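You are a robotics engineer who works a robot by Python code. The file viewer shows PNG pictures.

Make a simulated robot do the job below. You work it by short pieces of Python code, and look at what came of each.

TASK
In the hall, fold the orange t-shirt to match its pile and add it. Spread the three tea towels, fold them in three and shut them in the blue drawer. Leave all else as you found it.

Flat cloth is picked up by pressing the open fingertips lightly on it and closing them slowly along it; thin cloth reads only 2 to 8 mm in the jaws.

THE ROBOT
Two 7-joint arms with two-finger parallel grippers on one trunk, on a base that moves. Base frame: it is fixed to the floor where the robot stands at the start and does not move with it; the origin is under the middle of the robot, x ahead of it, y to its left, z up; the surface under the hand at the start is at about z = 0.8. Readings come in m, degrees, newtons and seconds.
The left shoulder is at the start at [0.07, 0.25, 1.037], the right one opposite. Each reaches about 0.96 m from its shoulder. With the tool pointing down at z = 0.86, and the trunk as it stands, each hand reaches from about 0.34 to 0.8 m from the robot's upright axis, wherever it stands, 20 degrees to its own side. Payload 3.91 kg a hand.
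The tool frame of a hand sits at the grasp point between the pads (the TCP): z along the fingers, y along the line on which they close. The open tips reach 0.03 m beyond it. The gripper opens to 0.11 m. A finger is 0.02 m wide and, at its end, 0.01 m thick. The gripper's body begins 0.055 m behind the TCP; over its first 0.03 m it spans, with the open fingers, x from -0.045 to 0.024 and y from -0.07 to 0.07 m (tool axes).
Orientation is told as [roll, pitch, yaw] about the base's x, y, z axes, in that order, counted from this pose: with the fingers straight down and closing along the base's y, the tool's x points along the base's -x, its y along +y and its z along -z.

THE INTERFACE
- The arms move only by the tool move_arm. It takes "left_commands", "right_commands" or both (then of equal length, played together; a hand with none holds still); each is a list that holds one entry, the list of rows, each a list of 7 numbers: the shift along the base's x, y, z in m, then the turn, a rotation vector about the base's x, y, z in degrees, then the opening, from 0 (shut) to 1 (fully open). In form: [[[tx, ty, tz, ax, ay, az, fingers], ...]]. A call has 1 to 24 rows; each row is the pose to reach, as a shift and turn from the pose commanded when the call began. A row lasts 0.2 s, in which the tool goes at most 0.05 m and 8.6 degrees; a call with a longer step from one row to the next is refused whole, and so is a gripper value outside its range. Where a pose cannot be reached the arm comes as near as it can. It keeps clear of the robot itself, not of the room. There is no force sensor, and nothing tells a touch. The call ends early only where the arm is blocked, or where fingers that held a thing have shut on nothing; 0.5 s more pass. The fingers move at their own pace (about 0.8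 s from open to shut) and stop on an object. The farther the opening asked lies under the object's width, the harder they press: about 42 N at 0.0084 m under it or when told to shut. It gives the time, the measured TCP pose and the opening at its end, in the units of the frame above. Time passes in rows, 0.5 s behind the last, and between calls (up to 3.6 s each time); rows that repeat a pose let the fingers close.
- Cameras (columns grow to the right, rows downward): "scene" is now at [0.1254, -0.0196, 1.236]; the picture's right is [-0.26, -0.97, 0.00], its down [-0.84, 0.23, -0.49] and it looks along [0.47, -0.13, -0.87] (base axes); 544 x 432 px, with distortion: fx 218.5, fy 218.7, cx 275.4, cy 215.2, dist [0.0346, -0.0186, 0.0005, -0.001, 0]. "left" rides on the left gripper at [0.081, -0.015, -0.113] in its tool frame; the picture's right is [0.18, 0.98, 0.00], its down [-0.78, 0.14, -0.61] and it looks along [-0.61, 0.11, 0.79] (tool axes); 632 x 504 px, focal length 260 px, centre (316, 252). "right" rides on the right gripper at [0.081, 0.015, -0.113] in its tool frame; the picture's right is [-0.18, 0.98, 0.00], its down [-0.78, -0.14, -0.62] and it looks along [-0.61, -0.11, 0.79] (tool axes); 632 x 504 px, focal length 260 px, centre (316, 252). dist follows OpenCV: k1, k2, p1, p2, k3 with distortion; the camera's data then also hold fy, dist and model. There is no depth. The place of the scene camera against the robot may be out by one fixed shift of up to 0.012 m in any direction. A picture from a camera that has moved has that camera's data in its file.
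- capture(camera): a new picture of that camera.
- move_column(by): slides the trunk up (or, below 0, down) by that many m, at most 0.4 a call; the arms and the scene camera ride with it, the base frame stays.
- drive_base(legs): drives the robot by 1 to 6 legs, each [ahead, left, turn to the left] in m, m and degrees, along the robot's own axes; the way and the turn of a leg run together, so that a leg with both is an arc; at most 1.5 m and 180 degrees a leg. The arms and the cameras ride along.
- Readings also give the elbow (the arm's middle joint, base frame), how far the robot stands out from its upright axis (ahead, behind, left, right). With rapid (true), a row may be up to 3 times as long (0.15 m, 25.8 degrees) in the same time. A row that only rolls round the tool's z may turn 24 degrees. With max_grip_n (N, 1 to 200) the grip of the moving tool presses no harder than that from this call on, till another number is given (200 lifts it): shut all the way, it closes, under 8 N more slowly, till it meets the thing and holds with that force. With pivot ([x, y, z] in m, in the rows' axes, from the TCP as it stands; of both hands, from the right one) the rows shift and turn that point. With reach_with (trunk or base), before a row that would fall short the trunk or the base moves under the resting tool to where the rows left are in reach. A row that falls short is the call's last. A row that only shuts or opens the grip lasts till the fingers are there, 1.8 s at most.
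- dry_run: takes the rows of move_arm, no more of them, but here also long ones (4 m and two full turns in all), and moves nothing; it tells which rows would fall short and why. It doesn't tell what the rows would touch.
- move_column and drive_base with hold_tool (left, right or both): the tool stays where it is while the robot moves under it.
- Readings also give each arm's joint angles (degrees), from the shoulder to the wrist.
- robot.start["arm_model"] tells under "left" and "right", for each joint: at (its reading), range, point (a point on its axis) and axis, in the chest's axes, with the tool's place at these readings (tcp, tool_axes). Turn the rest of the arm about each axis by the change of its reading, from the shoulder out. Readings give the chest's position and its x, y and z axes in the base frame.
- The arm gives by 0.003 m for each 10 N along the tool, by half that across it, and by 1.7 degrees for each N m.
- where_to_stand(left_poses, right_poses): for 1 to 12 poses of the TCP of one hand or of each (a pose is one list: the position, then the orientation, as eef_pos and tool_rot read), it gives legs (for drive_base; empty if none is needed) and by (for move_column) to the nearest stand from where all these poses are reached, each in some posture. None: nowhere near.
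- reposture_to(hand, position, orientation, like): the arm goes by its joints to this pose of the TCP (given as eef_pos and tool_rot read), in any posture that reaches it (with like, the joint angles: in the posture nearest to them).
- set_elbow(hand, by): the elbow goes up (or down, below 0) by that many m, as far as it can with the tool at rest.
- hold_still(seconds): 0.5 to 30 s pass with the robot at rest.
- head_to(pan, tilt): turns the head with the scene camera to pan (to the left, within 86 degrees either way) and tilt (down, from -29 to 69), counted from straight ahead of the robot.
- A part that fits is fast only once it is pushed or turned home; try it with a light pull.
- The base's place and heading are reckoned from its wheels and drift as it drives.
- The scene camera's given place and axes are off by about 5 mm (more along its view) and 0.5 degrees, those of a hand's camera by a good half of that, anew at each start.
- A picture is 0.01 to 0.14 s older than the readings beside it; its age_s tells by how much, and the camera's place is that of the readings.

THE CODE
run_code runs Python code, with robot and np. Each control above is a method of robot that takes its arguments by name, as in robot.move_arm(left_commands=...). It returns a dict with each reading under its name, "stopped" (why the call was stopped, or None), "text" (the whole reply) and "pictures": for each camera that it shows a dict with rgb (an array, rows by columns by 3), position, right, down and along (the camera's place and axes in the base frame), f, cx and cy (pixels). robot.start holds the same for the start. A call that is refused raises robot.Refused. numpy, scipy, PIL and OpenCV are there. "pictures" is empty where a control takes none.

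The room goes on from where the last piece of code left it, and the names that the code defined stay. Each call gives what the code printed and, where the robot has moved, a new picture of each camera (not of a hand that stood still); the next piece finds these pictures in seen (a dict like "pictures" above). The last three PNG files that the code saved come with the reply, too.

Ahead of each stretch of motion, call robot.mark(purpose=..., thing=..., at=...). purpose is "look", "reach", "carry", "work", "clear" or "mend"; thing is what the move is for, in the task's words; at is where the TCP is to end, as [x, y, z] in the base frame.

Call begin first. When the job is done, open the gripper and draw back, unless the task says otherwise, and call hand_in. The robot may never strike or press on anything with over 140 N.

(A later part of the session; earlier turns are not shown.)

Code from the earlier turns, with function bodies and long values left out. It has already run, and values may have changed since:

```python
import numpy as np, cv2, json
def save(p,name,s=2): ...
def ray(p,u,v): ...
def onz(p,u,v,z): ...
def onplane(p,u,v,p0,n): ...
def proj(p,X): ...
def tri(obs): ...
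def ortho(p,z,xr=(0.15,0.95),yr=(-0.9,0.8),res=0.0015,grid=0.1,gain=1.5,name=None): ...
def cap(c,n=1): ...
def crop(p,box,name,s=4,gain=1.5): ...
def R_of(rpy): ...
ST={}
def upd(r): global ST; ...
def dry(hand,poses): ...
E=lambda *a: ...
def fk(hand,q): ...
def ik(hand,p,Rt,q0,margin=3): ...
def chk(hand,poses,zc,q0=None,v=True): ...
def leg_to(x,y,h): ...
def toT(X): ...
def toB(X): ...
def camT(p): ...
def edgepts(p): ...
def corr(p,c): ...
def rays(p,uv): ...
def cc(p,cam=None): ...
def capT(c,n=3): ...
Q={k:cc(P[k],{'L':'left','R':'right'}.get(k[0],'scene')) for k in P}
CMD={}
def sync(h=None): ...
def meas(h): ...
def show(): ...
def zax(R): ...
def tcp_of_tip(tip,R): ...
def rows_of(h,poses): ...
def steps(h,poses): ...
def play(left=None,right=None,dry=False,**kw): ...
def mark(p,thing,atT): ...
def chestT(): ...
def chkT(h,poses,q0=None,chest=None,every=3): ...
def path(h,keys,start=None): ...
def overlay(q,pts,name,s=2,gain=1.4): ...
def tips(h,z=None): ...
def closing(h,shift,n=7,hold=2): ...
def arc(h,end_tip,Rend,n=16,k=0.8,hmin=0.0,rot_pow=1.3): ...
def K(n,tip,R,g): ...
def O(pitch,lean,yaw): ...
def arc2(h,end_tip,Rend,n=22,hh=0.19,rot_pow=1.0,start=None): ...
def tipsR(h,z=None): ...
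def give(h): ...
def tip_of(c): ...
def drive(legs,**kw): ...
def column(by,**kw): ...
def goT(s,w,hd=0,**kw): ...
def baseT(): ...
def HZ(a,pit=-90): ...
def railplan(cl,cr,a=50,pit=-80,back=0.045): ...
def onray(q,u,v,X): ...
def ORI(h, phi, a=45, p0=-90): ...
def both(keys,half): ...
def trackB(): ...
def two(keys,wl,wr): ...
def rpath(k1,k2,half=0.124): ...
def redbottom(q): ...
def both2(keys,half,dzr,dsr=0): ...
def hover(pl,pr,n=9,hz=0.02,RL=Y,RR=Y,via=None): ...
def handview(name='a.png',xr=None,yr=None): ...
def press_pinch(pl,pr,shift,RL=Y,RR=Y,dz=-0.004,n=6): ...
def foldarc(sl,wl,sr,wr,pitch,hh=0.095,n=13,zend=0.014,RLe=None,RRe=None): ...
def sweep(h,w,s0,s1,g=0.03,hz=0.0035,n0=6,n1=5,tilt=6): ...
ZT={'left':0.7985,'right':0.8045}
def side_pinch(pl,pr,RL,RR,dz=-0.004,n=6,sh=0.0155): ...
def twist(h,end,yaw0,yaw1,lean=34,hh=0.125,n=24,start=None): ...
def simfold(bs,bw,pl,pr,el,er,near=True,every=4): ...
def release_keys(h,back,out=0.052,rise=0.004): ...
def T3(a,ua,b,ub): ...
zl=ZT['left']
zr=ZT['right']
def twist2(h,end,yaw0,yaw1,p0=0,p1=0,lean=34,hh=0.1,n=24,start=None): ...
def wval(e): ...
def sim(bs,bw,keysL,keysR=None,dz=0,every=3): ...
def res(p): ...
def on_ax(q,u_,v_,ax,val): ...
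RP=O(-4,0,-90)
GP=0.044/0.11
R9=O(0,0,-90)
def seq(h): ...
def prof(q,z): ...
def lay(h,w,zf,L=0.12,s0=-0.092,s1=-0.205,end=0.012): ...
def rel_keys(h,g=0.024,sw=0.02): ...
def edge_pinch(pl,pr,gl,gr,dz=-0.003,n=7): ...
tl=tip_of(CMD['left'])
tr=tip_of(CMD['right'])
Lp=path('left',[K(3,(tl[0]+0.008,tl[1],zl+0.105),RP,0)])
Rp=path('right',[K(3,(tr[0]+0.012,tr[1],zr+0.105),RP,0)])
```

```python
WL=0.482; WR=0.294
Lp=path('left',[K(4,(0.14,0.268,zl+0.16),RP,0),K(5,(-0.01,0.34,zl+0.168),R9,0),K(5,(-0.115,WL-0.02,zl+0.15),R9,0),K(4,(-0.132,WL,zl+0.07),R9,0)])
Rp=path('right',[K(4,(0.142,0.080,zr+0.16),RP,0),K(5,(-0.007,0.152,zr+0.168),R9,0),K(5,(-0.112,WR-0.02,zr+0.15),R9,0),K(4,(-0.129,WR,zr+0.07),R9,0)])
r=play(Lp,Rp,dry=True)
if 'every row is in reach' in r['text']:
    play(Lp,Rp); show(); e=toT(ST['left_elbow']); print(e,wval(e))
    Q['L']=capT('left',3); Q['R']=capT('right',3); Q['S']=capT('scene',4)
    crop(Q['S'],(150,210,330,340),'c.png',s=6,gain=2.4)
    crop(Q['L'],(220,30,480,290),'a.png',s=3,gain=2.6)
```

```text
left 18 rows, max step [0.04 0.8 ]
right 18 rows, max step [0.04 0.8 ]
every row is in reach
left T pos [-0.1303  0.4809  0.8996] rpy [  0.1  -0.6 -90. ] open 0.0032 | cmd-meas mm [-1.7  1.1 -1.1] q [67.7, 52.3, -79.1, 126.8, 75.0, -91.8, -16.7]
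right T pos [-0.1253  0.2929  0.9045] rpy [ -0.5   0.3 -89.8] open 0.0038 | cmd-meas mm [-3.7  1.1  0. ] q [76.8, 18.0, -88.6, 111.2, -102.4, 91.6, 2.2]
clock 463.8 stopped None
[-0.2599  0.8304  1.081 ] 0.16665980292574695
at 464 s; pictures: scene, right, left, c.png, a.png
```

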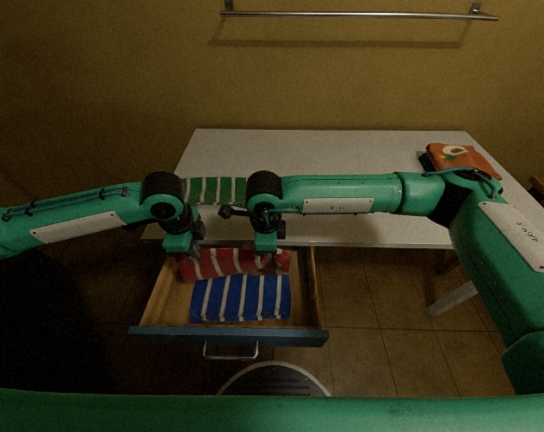

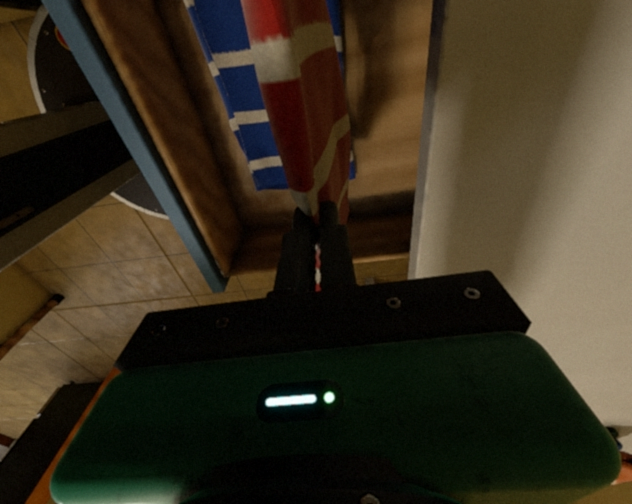

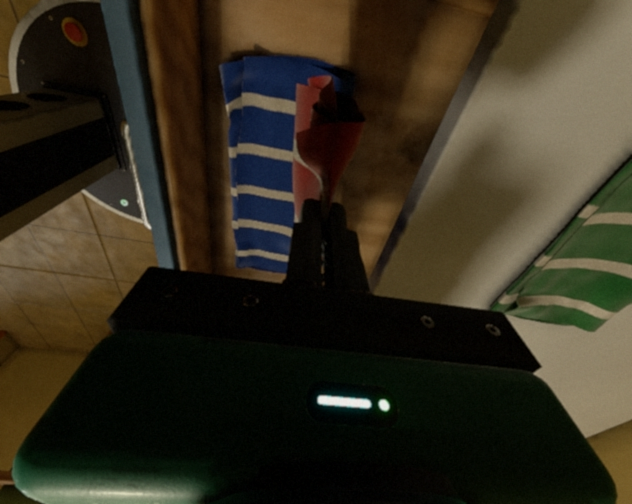

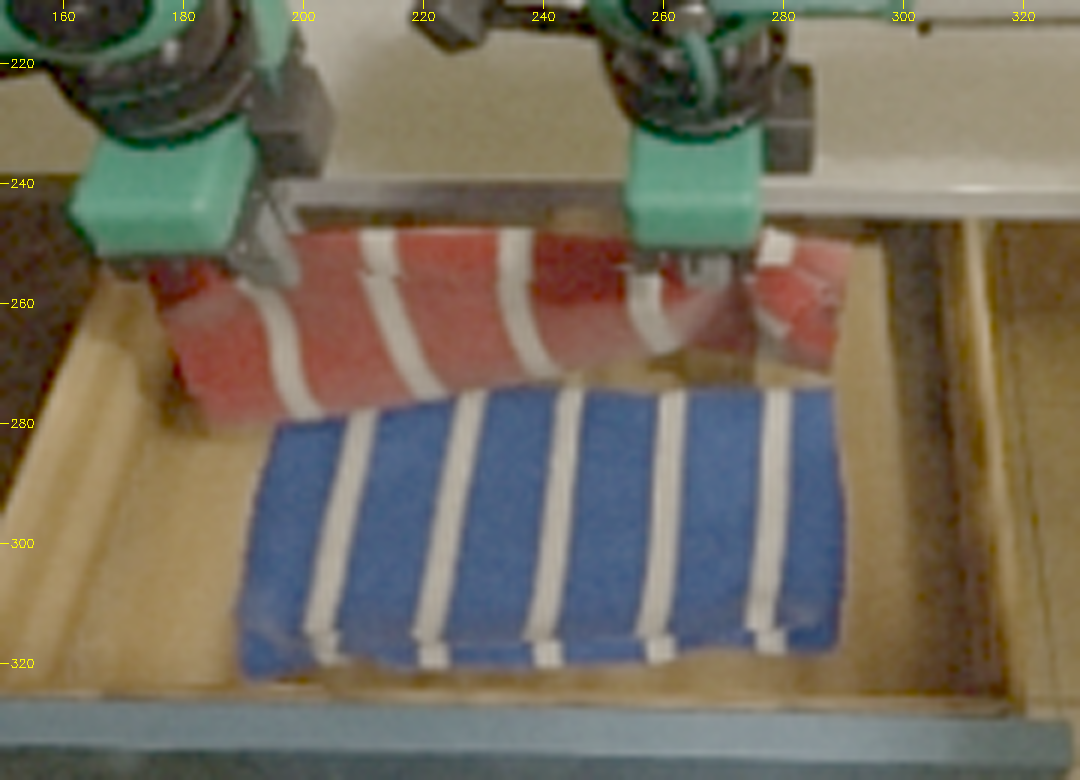

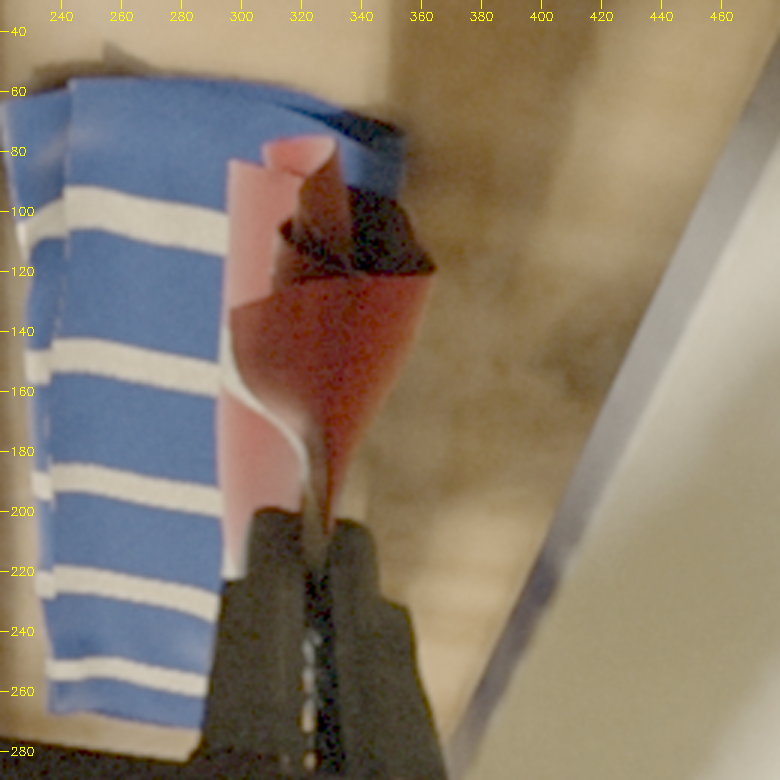

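```python
Lp=path('left',lay('left',WL,0.674,L=0.122,s0=-0.085,s1=-0.200,end=0.013)); Rp=path('right',lay('right',WR,0.674,L=0.122,s0=-0.088,s1=-0.207,end=0.013))
r=play(Lp,Rp,dry=True)
if 'every row is in reach' in r['text']:
    mark('carry','red tea towel',Lp[-1][0])
    play(Lp,Rp); show(); e=toT(ST['left_elbow']); print(e,wval(e))
    Q['L']=capT('left',3); Q['R']=capT('right',3); Q['S']=capT('scene',4)
    crop(Q['L'],(150,0,632,300),'a.png',s=2.5,gain=2.6); crop(Q['R'],(150,0,632,300),'b.png',s=2.5,gain=2.6)
```

```text
left 16 rows, max step [0.021 0.   ]
right 16 rows, max step [0.021 0.   ]
every row is in reach
left T pos [-0.1985  0.4805  0.7162] rpy [  0.1  -0.7 -90. ] open 0.0032 | cmd-meas mm [-1.5  1.5 -1.7] q [49.2, 51.3, -90.8, 122.5, 50.1, -76.6, -13.7]
right T pos [-0.1983  0.293   0.7204] rpy [ -0.2   0.2 -89.9] open 0.0038 | cmd-meas mm [-2.7  1.   0.1] q [60.7, 16.8, -102.4, 108.6, -123.7, 80.6, 7.2]
clock 467.6 stopped None
[-0.3008  0.8268  1.0019] 0.14110578611278843
at 468 s; pictures: scene, right, left, a.png, b.png
```

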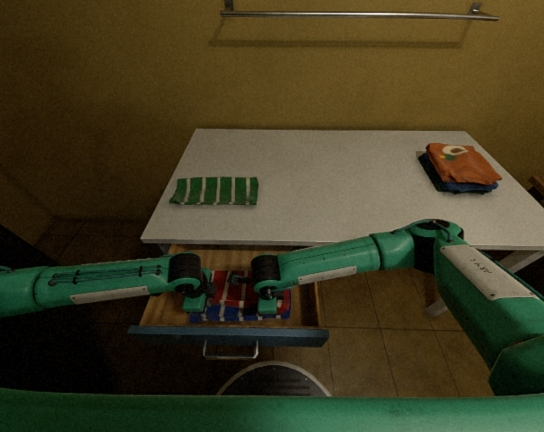

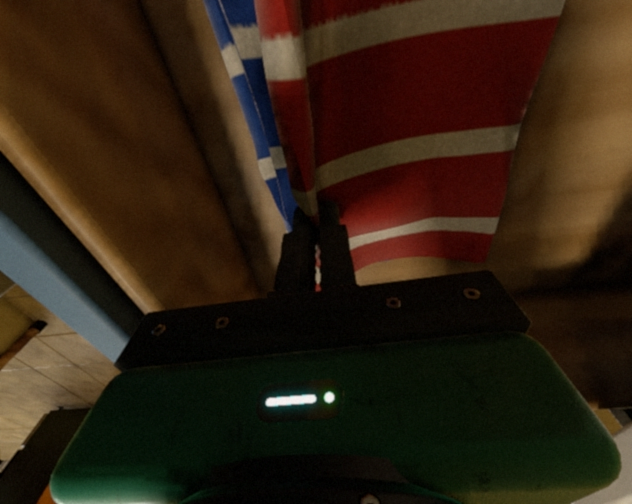

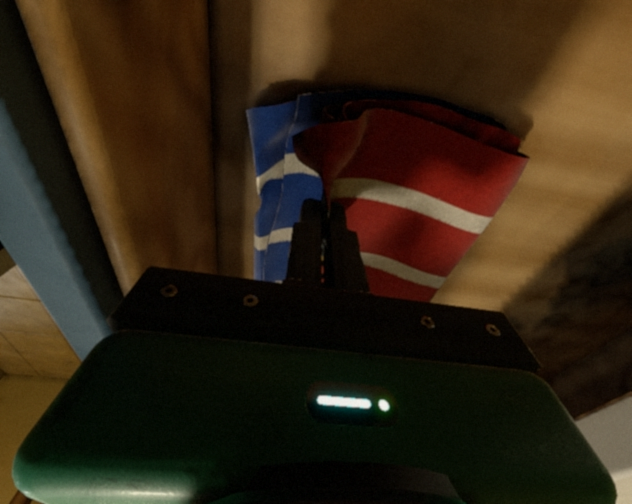

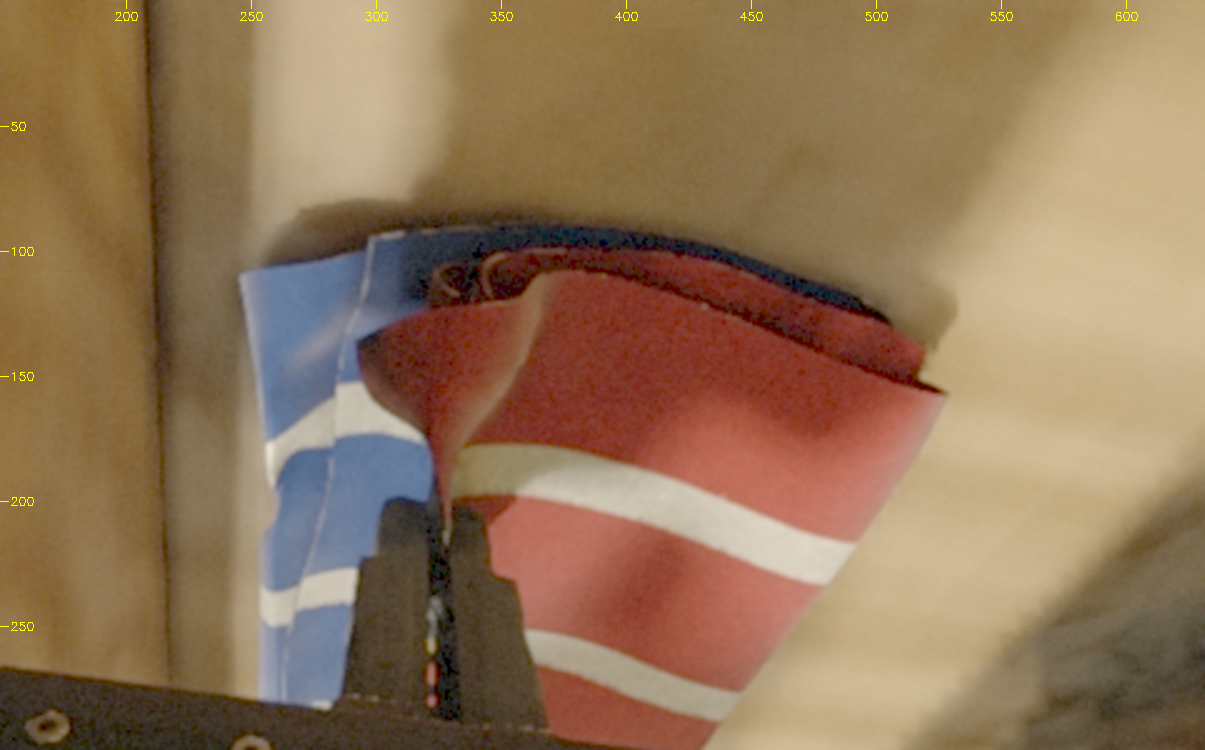

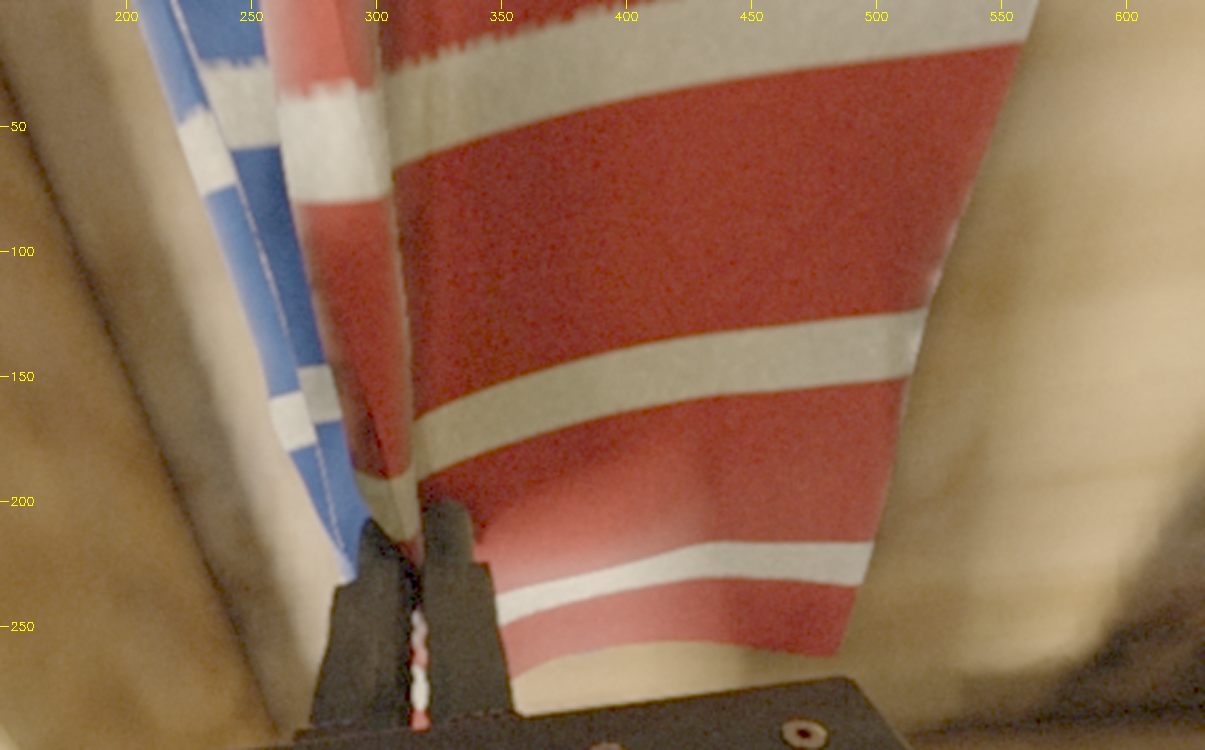

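```python
crop(Q['L'],(280,80,400,170),'c.png',s=8,gain=3.2)
Lp=path('left',rel_keys('left',sw=0.024)); Rp=path('right',rel_keys('right',sw=0.02))
r=play(Lp,Rp,dry=True)
if 'every row is in reach' in r['text']:
    mark('clear','red tea towel',Lp[-1][0])
    play(Lp,Rp); show(); e=toT(ST['left_elbow']); print(e,wval(e))
    Q['L']=capT('left',4); Q['R']=capT('right',3); Q['S']=capT('scene',4)
    crop(Q['L'],(220,40,460,300),'a.png',s=4,gain=2.6); crop(Q['R'],(150,0,632,300),'b.png',s=2.5,gain=2.6)
```

```text
left 14 rows, max step [0.034 3.5  ]
right 14 rows, max step [0.034 3.5  ]
every row is in reach
left T pos [-0.178   0.4809  0.8658] rpy [  0.3  -0.6 -89.9] open 0.0442 | cmd-meas mm [-2.   1.1 -1.3] q [62.7, 54.3, -81.8, 133.0, 68.5, -89.6, -12.0]
right T pos [-0.1773  0.2924  0.8705] rpy [ -0.4   0.2 -89.9] open 0.0436 | cmd-meas mm [-3.7  1.6  0. ] q [73.5, 17.8, -92.4, 117.4, -107.2, 90.4, 9.4]
clock 470.9 stopped None
[-0.2796  0.8396  1.063 ] 0.14643657869723642
at 471 s; pictures: scene, right, left, c.png, a.png, b.png
```

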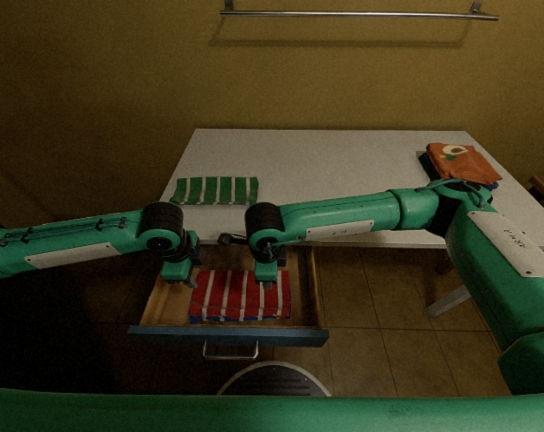

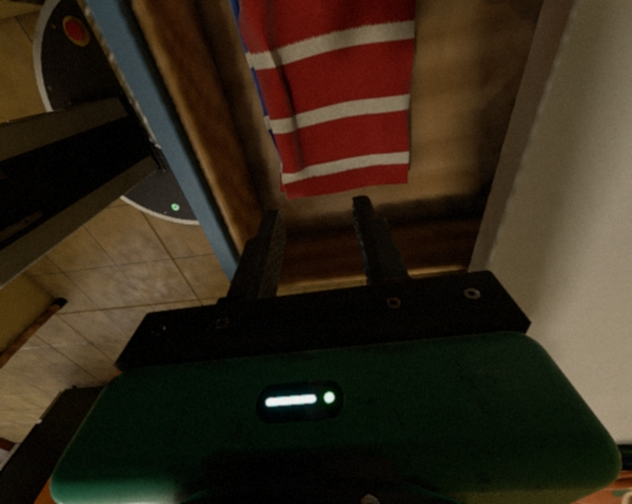

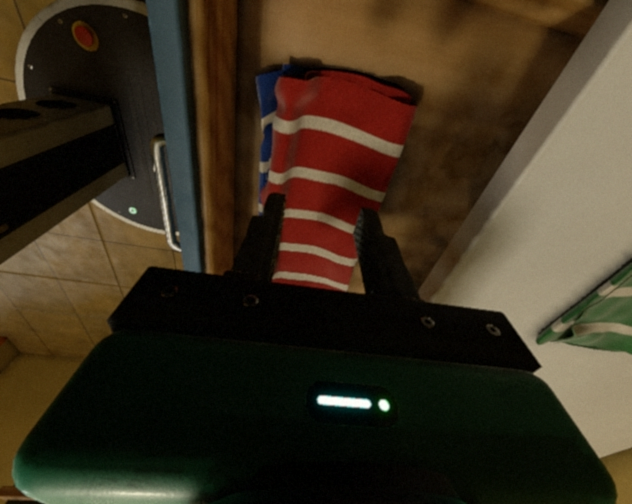

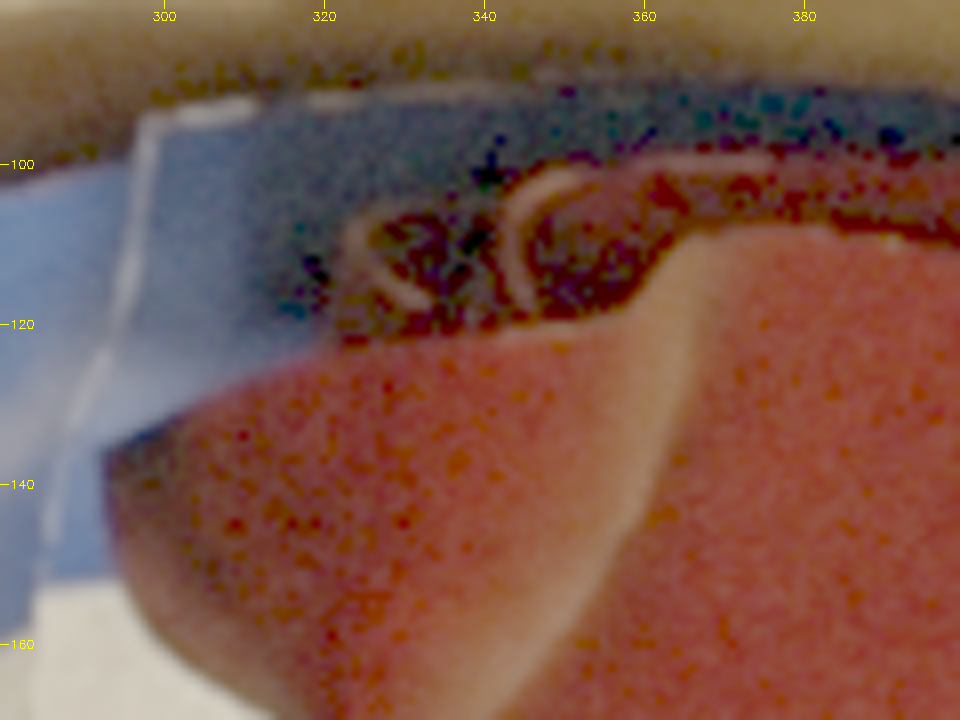

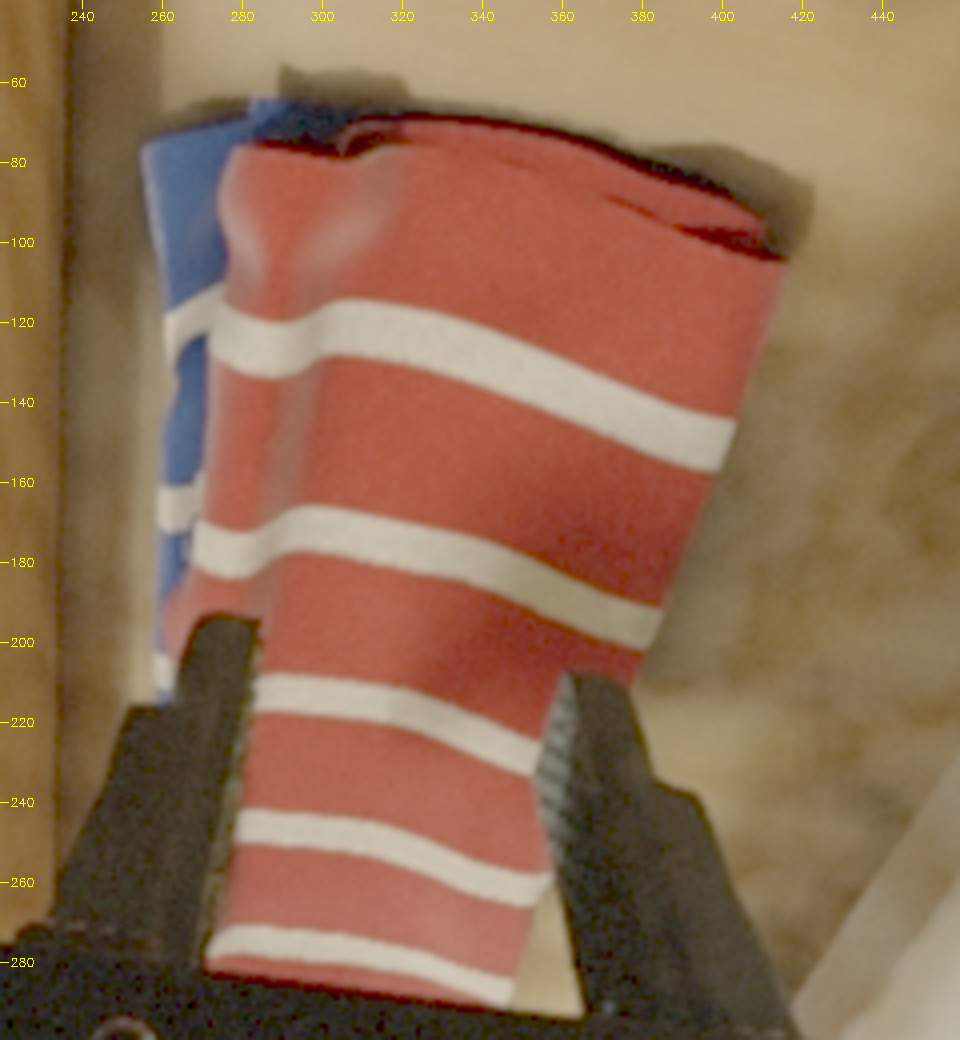

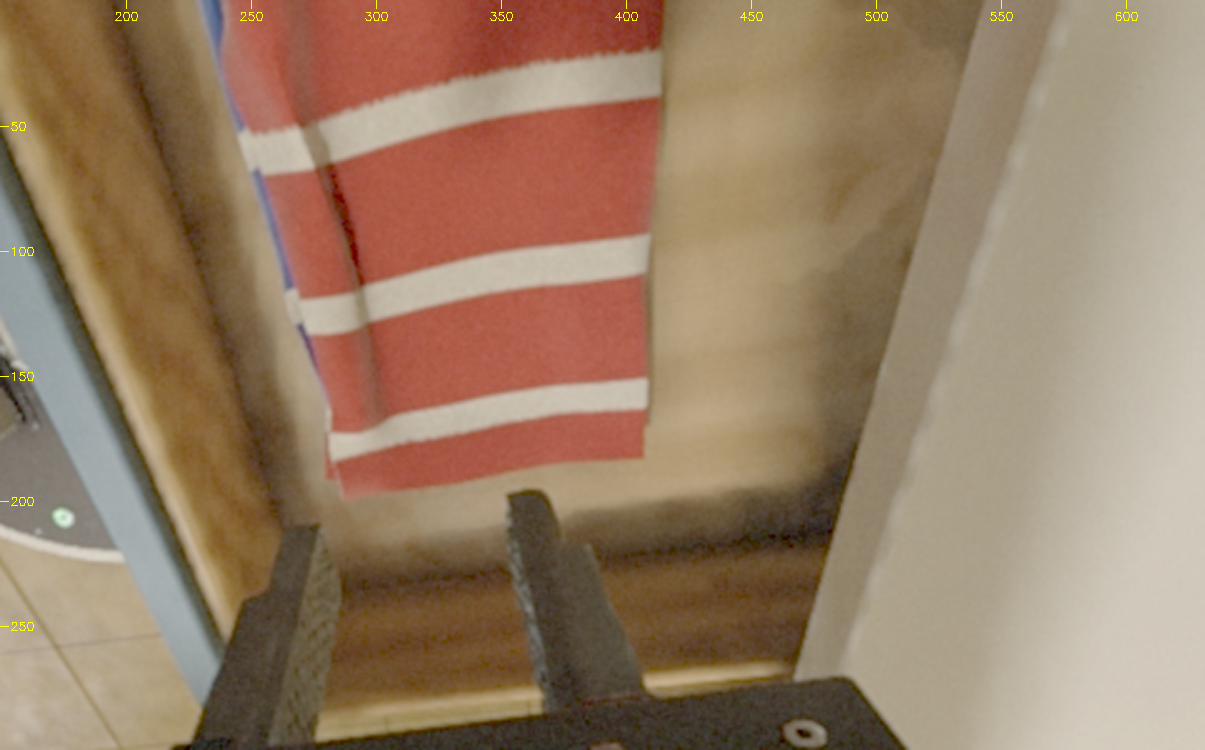

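```python
for flat,top in [((322,123),(287,128)),((312,172),(278,179))]:
    X=on_ax(Q['L'],*flat,2,0.677); Y=on_ax(Q['L'],*top,1,X[1]); print(X.round(3),Y.round(3))
for flat,top in [((320,40),(262,61)),((330,113),(283,126))]:
    X=on_ax(Q['R'],*flat,2,0.682); Y=on_ax(Q['R'],*top,1,X[1]); print(X.round(3),Y.round(3))
crop(Q['S'],(170,250,310,335),'c.png',s=8,gain=2.4)
```

```text
[-0.173  0.501  0.677] [-0.207  0.501  0.725]
[-0.174  0.446  0.677] [-0.211  0.446  0.714]
[-0.158  0.385  0.682] [-0.291  0.385  0.245]
[-0.157  0.326  0.682] [-0.205  0.326  0.702]
at 471 s; pictures: c.png
```

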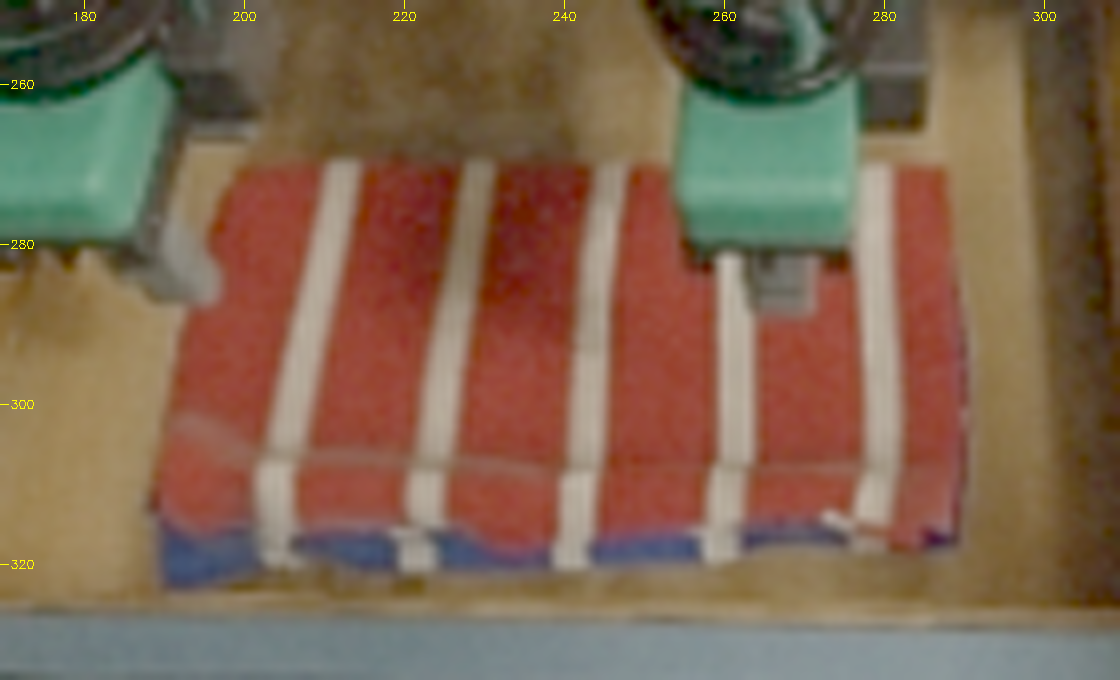

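```python
def brush(h,w,z):
    dz=ZT[h]-0.801; ds=0.004 if h=='right' else 0
    return [K(5,(-0.165+ds,w,z+0.03+dz),O(5,0,-90),0),K(2,(-0.175+ds,w,z+0.002+dz),O(10,0,-90),0),K(6,(-0.24+ds,w,z+dz),O(22,0,-90),0),K(3,(-0.235+ds,w,z+0.05+dz),O(16,0,-90),0),K(4,(-0.175+ds,w,z+0.155+dz),O(0,0,-90),GP)]
Lp=path('left',brush('left',0.487,0.690)); Rp=path('right',brush('right',0.305,0.690))
r=play(Lp,Rp,dry=True)
if 'every row is in reach' in r['text']:
    mark('mend','red tea towel',Lp[12][0])
    play(Lp,Rp); show(); e=toT(ST['left_elbow']); print(e,wval(e))
    Q['L']=capT('left',4); Q['R']=capT('right',3); Q['S']=capT('scene',4)
    crop(Q['L'],(220,40,460,300),'a.png',s=4,gain=2.6); crop(Q['S'],(170,250,310,335),'c.png',s=8,gain=2.4)
```

```text
left 20 rows, max step [0.037 4.   ]
right 20 rows, max step [0.037 4.   ]
every row is in reach
left T pos [-0.1739  0.4855  0.8742] rpy [  0.   -0.5 -89.9] open 0.0442 | cmd-meas mm [-1.1  1.5 -1.7] q [63.7, 54.9, -81.2, 132.7, 70.2, -90.1, -13.0]
right T pos [-0.1675  0.3036  0.8778] rpy [ -0.5   0.3 -89.8] open 0.044 | cmd-meas mm [-3.5  1.4  0.7] q [74.1, 16.2, -91.5, 115.1, -106.1, 90.8, 8.4]
clock 475.9 stopped None
[-0.2799  0.8426  1.0692] 0.14403772635339657
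at 476 s; pictures: scene, right, left, a.png, c.png
```

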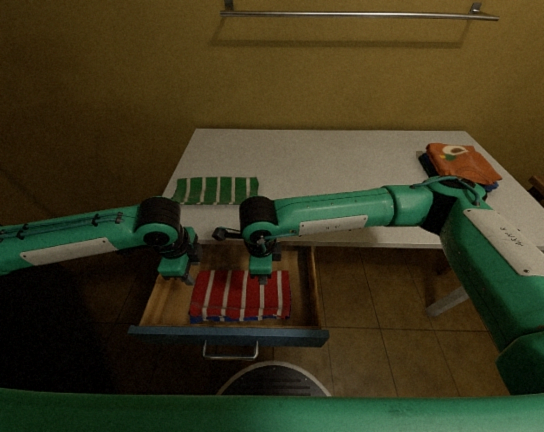

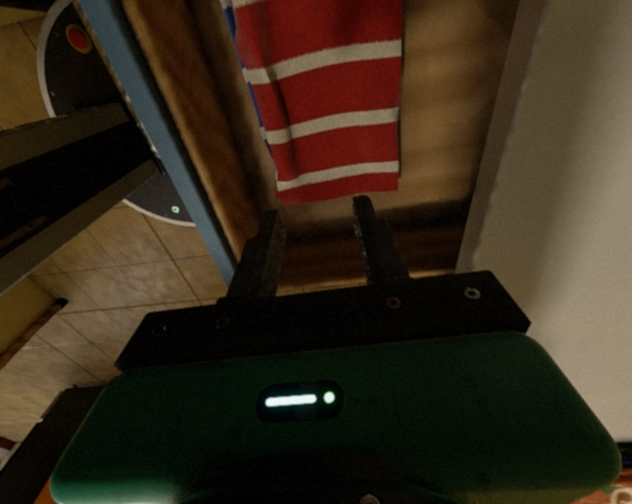

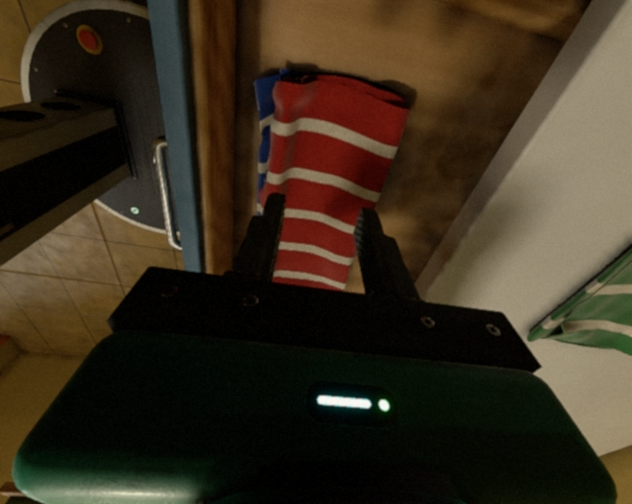

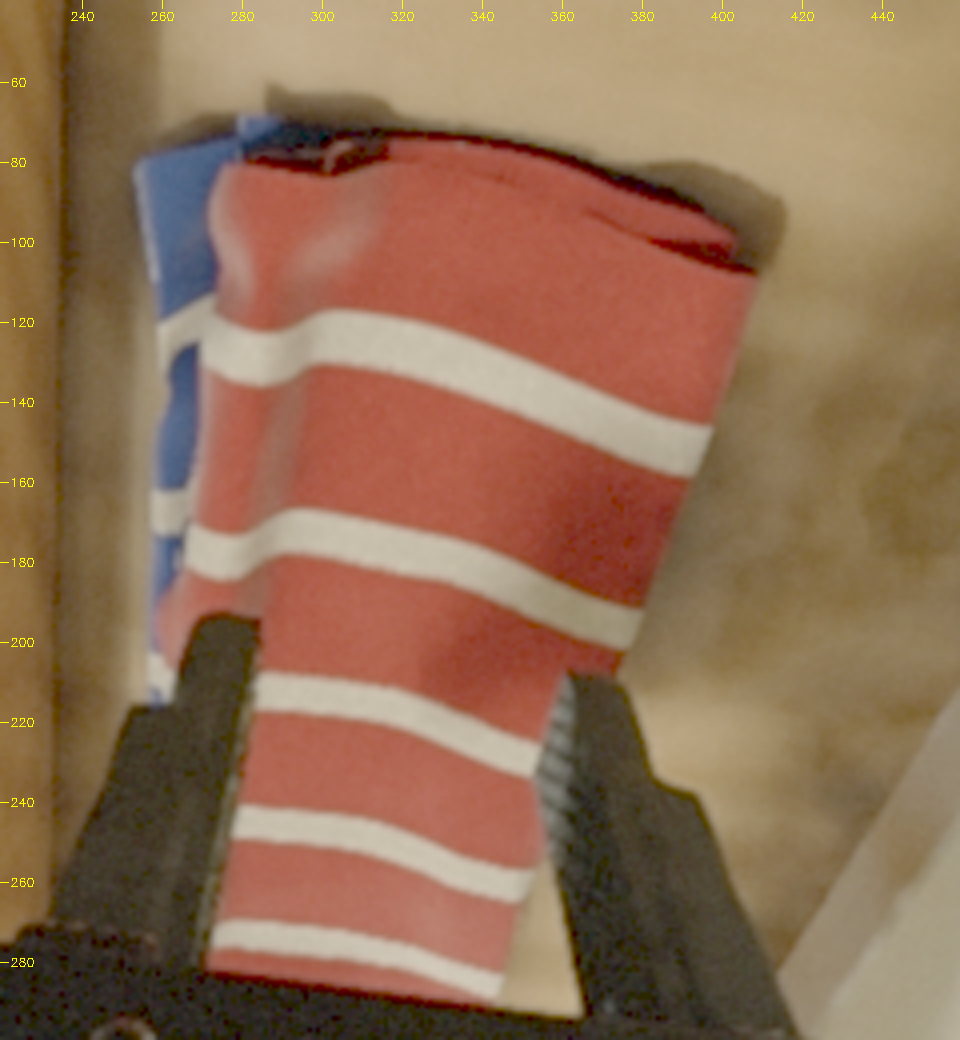

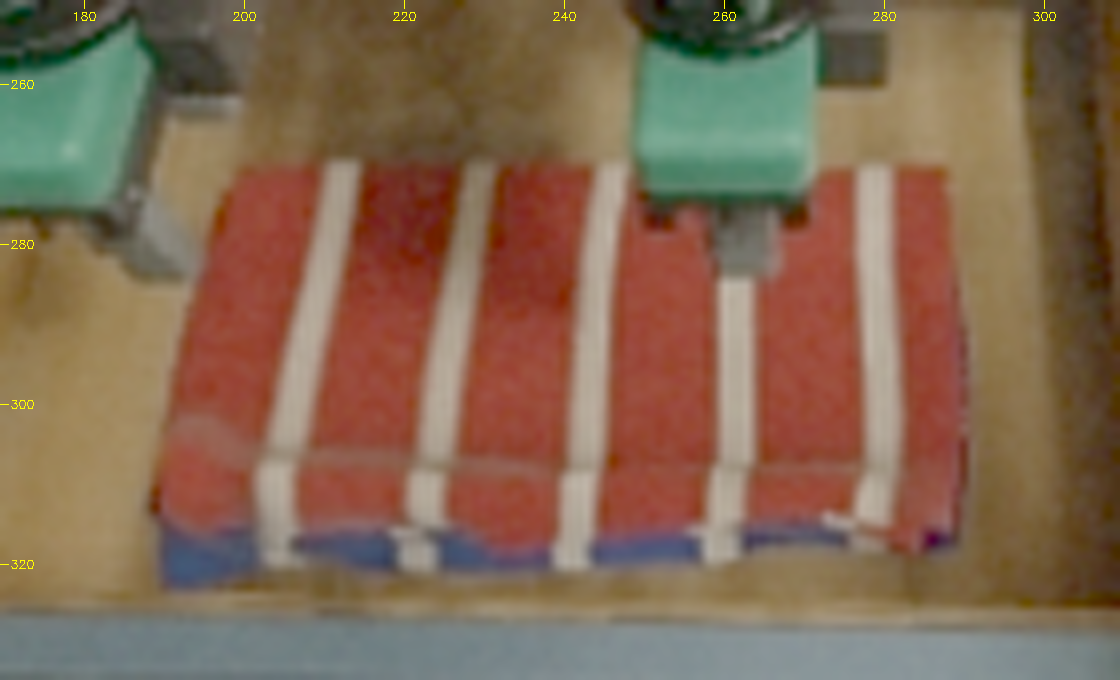

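```python
pl=(0.126,0.598); pr=(0.128,0.408)
Lp=path('left',[K(5,(-0.04,0.535,zl+0.075),RP,GP),K(7,(pl[0],pl[1],zl+0.035),RP,GP)])
Rp=path('right',[K(5,(-0.036,0.348,zr+0.075),RP,GP),K(7,(pr[0],pr[1],zr+0.035),RP,GP)])
tR=path('right',[K(3,(0.135,0.408,zr-0.004),RP,GP),K(3,(0.158,0.408,zr-0.004),RP,0)],start=Rp[-1])
r2=play(Lp,Rp+tR,dry=True); chkT('right',Rp+tR,every=17)
if 'every row is in reach' in r2['text']:
    mark('reach','green tea towel',Lp[-1][0])
    play(Lp,Rp); show(); handview(); e=toT(ST['left_elbow']); print(e,wval(e))
    Q['S']=capT('scene',4)
    ortho(Q['S'],0.685,xr=(-0.32,0.0),yr=(0.1,0.7),res=0.0006,grid=0.05,gain=2.0,name='c.png')
```

```text
left 18 rows, max step [0.034 0.8  ]
right 18 rows, max step [0.034 0.8  ]
every row is in reach
right 0 [-0.15  0.31  0.88] err 0.0 0.0 [  75.   15.  -91.  113. -106.   91.    7.] elb [-0.13 -0.06  1.07]
right 17 [0.16 0.41 0.83] err 1.4 0.5 [  76.  -20.  -90.   21. -102.   76.  -48.] elb [-0.15  0.18  1.09]
left T pos [0.1255 0.597  0.864 ] rpy [  4.1  -0.5 -89.9] open 0.0442 | cmd-meas mm [-1.6  1.  -0.6] q [71.8, 43.1, -77.8, 77.4, 75.1, -82.9, -56.1]
right T pos [0.1292 0.4073 0.8693] rpy [  3.8   0.3 -89.8] open 0.044 | cmd-meas mm [-3.2  0.7  0.1] q [79.0, -11.1, -88.3, 42.0, -103.1, 81.8, -36.7]
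clock 479.5 stopped None
[-0.2111  0.7854  1.083 ] 0.23282119750784663
at 480 s; pictures: scene, right, left, a.png, c.png
```

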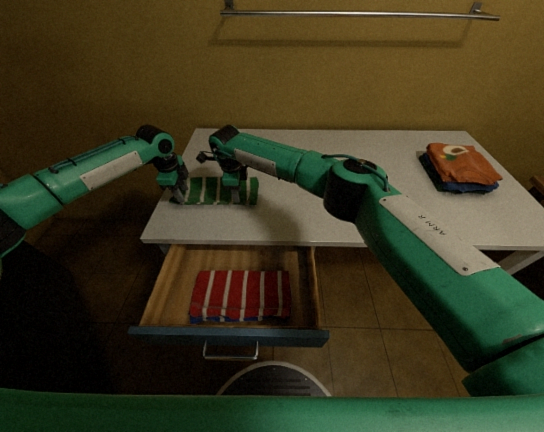

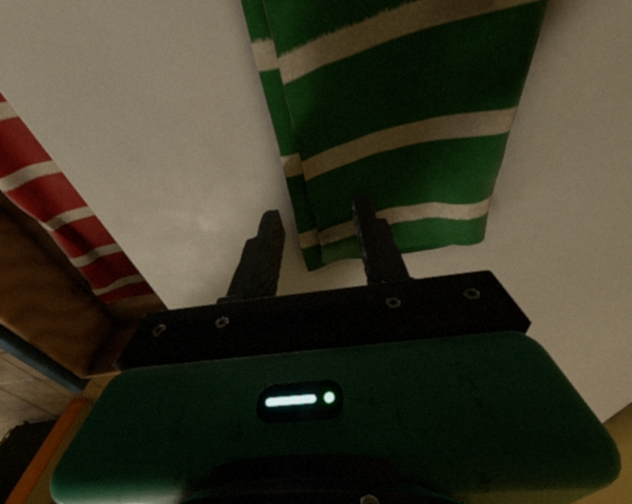

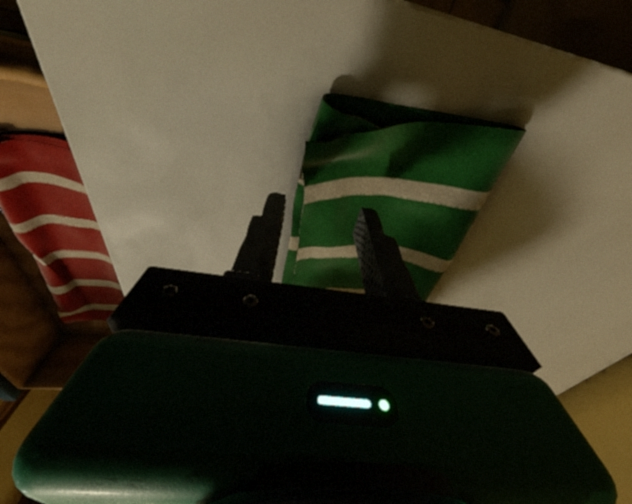

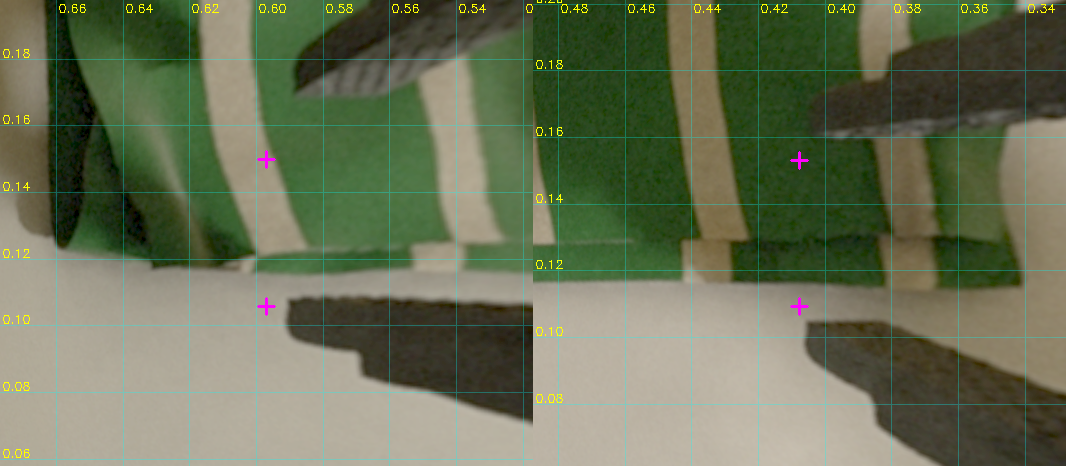

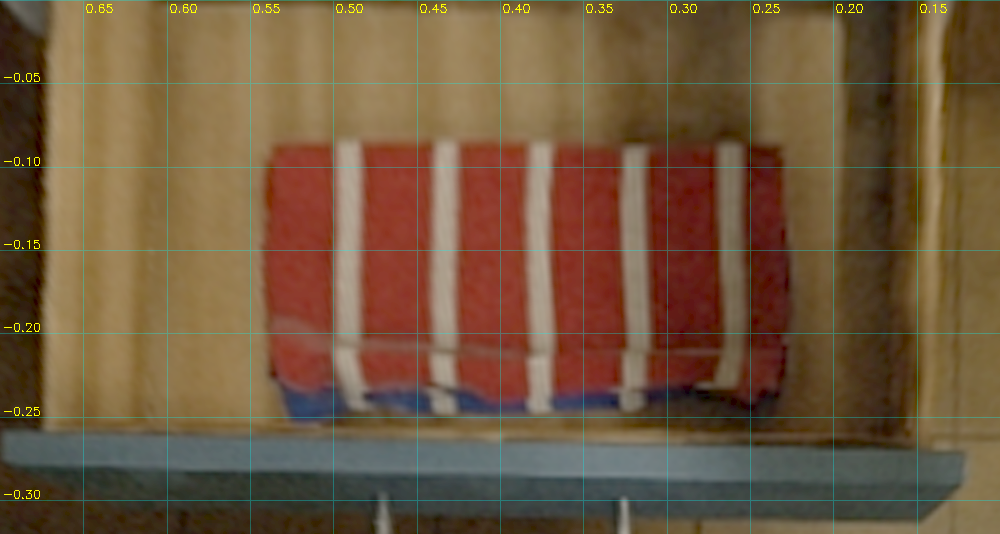

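```python
mark('reach','green tea towel',[0.128,0.598,0.826])
edge_pinch((0.1295,0.600),(0.128,0.408),0.043,0.043)
if min(ST['left_opening'],ST['right_opening'])>0.002 and not ST['stopped']:
    tl=tip_of(CMD['left']); tr=tip_of(CMD['right'])
    Lp=path('left',[K(5,(tl[0]+0.003,tl[1],zl+0.07),RP,0)]); Rp=path('right',[K(5,(tr[0]+0.003,tr[1],zr+0.07),RP,0)])
    mark('carry','green tea towel',[-0.2,0.48,0.73])
    play(Lp,Rp); show()
Q['R']=capT('right',3); Q['L']=capT('left',3)
crop(Q['R'],(200,0,460,290),'a.png',s=3,gain=2.4)
crop(Q['L'],(250,60,510,310),'b.png',s=4,gain=2.4)
crop(capT('scene',5),(155,150,280,215),'c.png',s=9,gain=2.2)
```

```text
give {'left': 1.7730784922053155, 'right': 2.5730784922052274}
left T pos [0.1457 0.5981 0.827 ] rpy [  4.1  -0.7 -90.2] open 0.0078 | cmd-meas mm [-0.8  1.9 -3.3] q [69.5, 39.3, -77.8, 69.5, 73.9, -79.5, -60.2]
right T pos [0.1456 0.408  0.8335] rpy [  3.9   0.4 -89.5] open 0.0073 | cmd-meas mm [-2.1  0.  -3. ] q [76.5, -16.2, -89.0, 29.4, -103.2, 77.9, -44.1]
clock 482.5 stopped None
left T pos [0.1495 0.5989 0.8991] rpy [  3.9  -0.7 -89.7] open 0.003 | cmd-meas mm [-1.6  1.1 -0.7] q [75.0, 40.8, -76.7, 72.6, 76.6, -85.9, -58.7]
right T pos [0.1504 0.4068 0.9037] rpy [  3.8   0.3 -89.5] open 0.0034 | cmd-meas mm [-4.   1.2  0.7] q [82.0, -13.7, -87.1, 35.3, -101.2, 83.4, -41.6]
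clock 484.0 stopped None
at 485 s; pictures: scene, right, left, a.png, b.png, c.png
```

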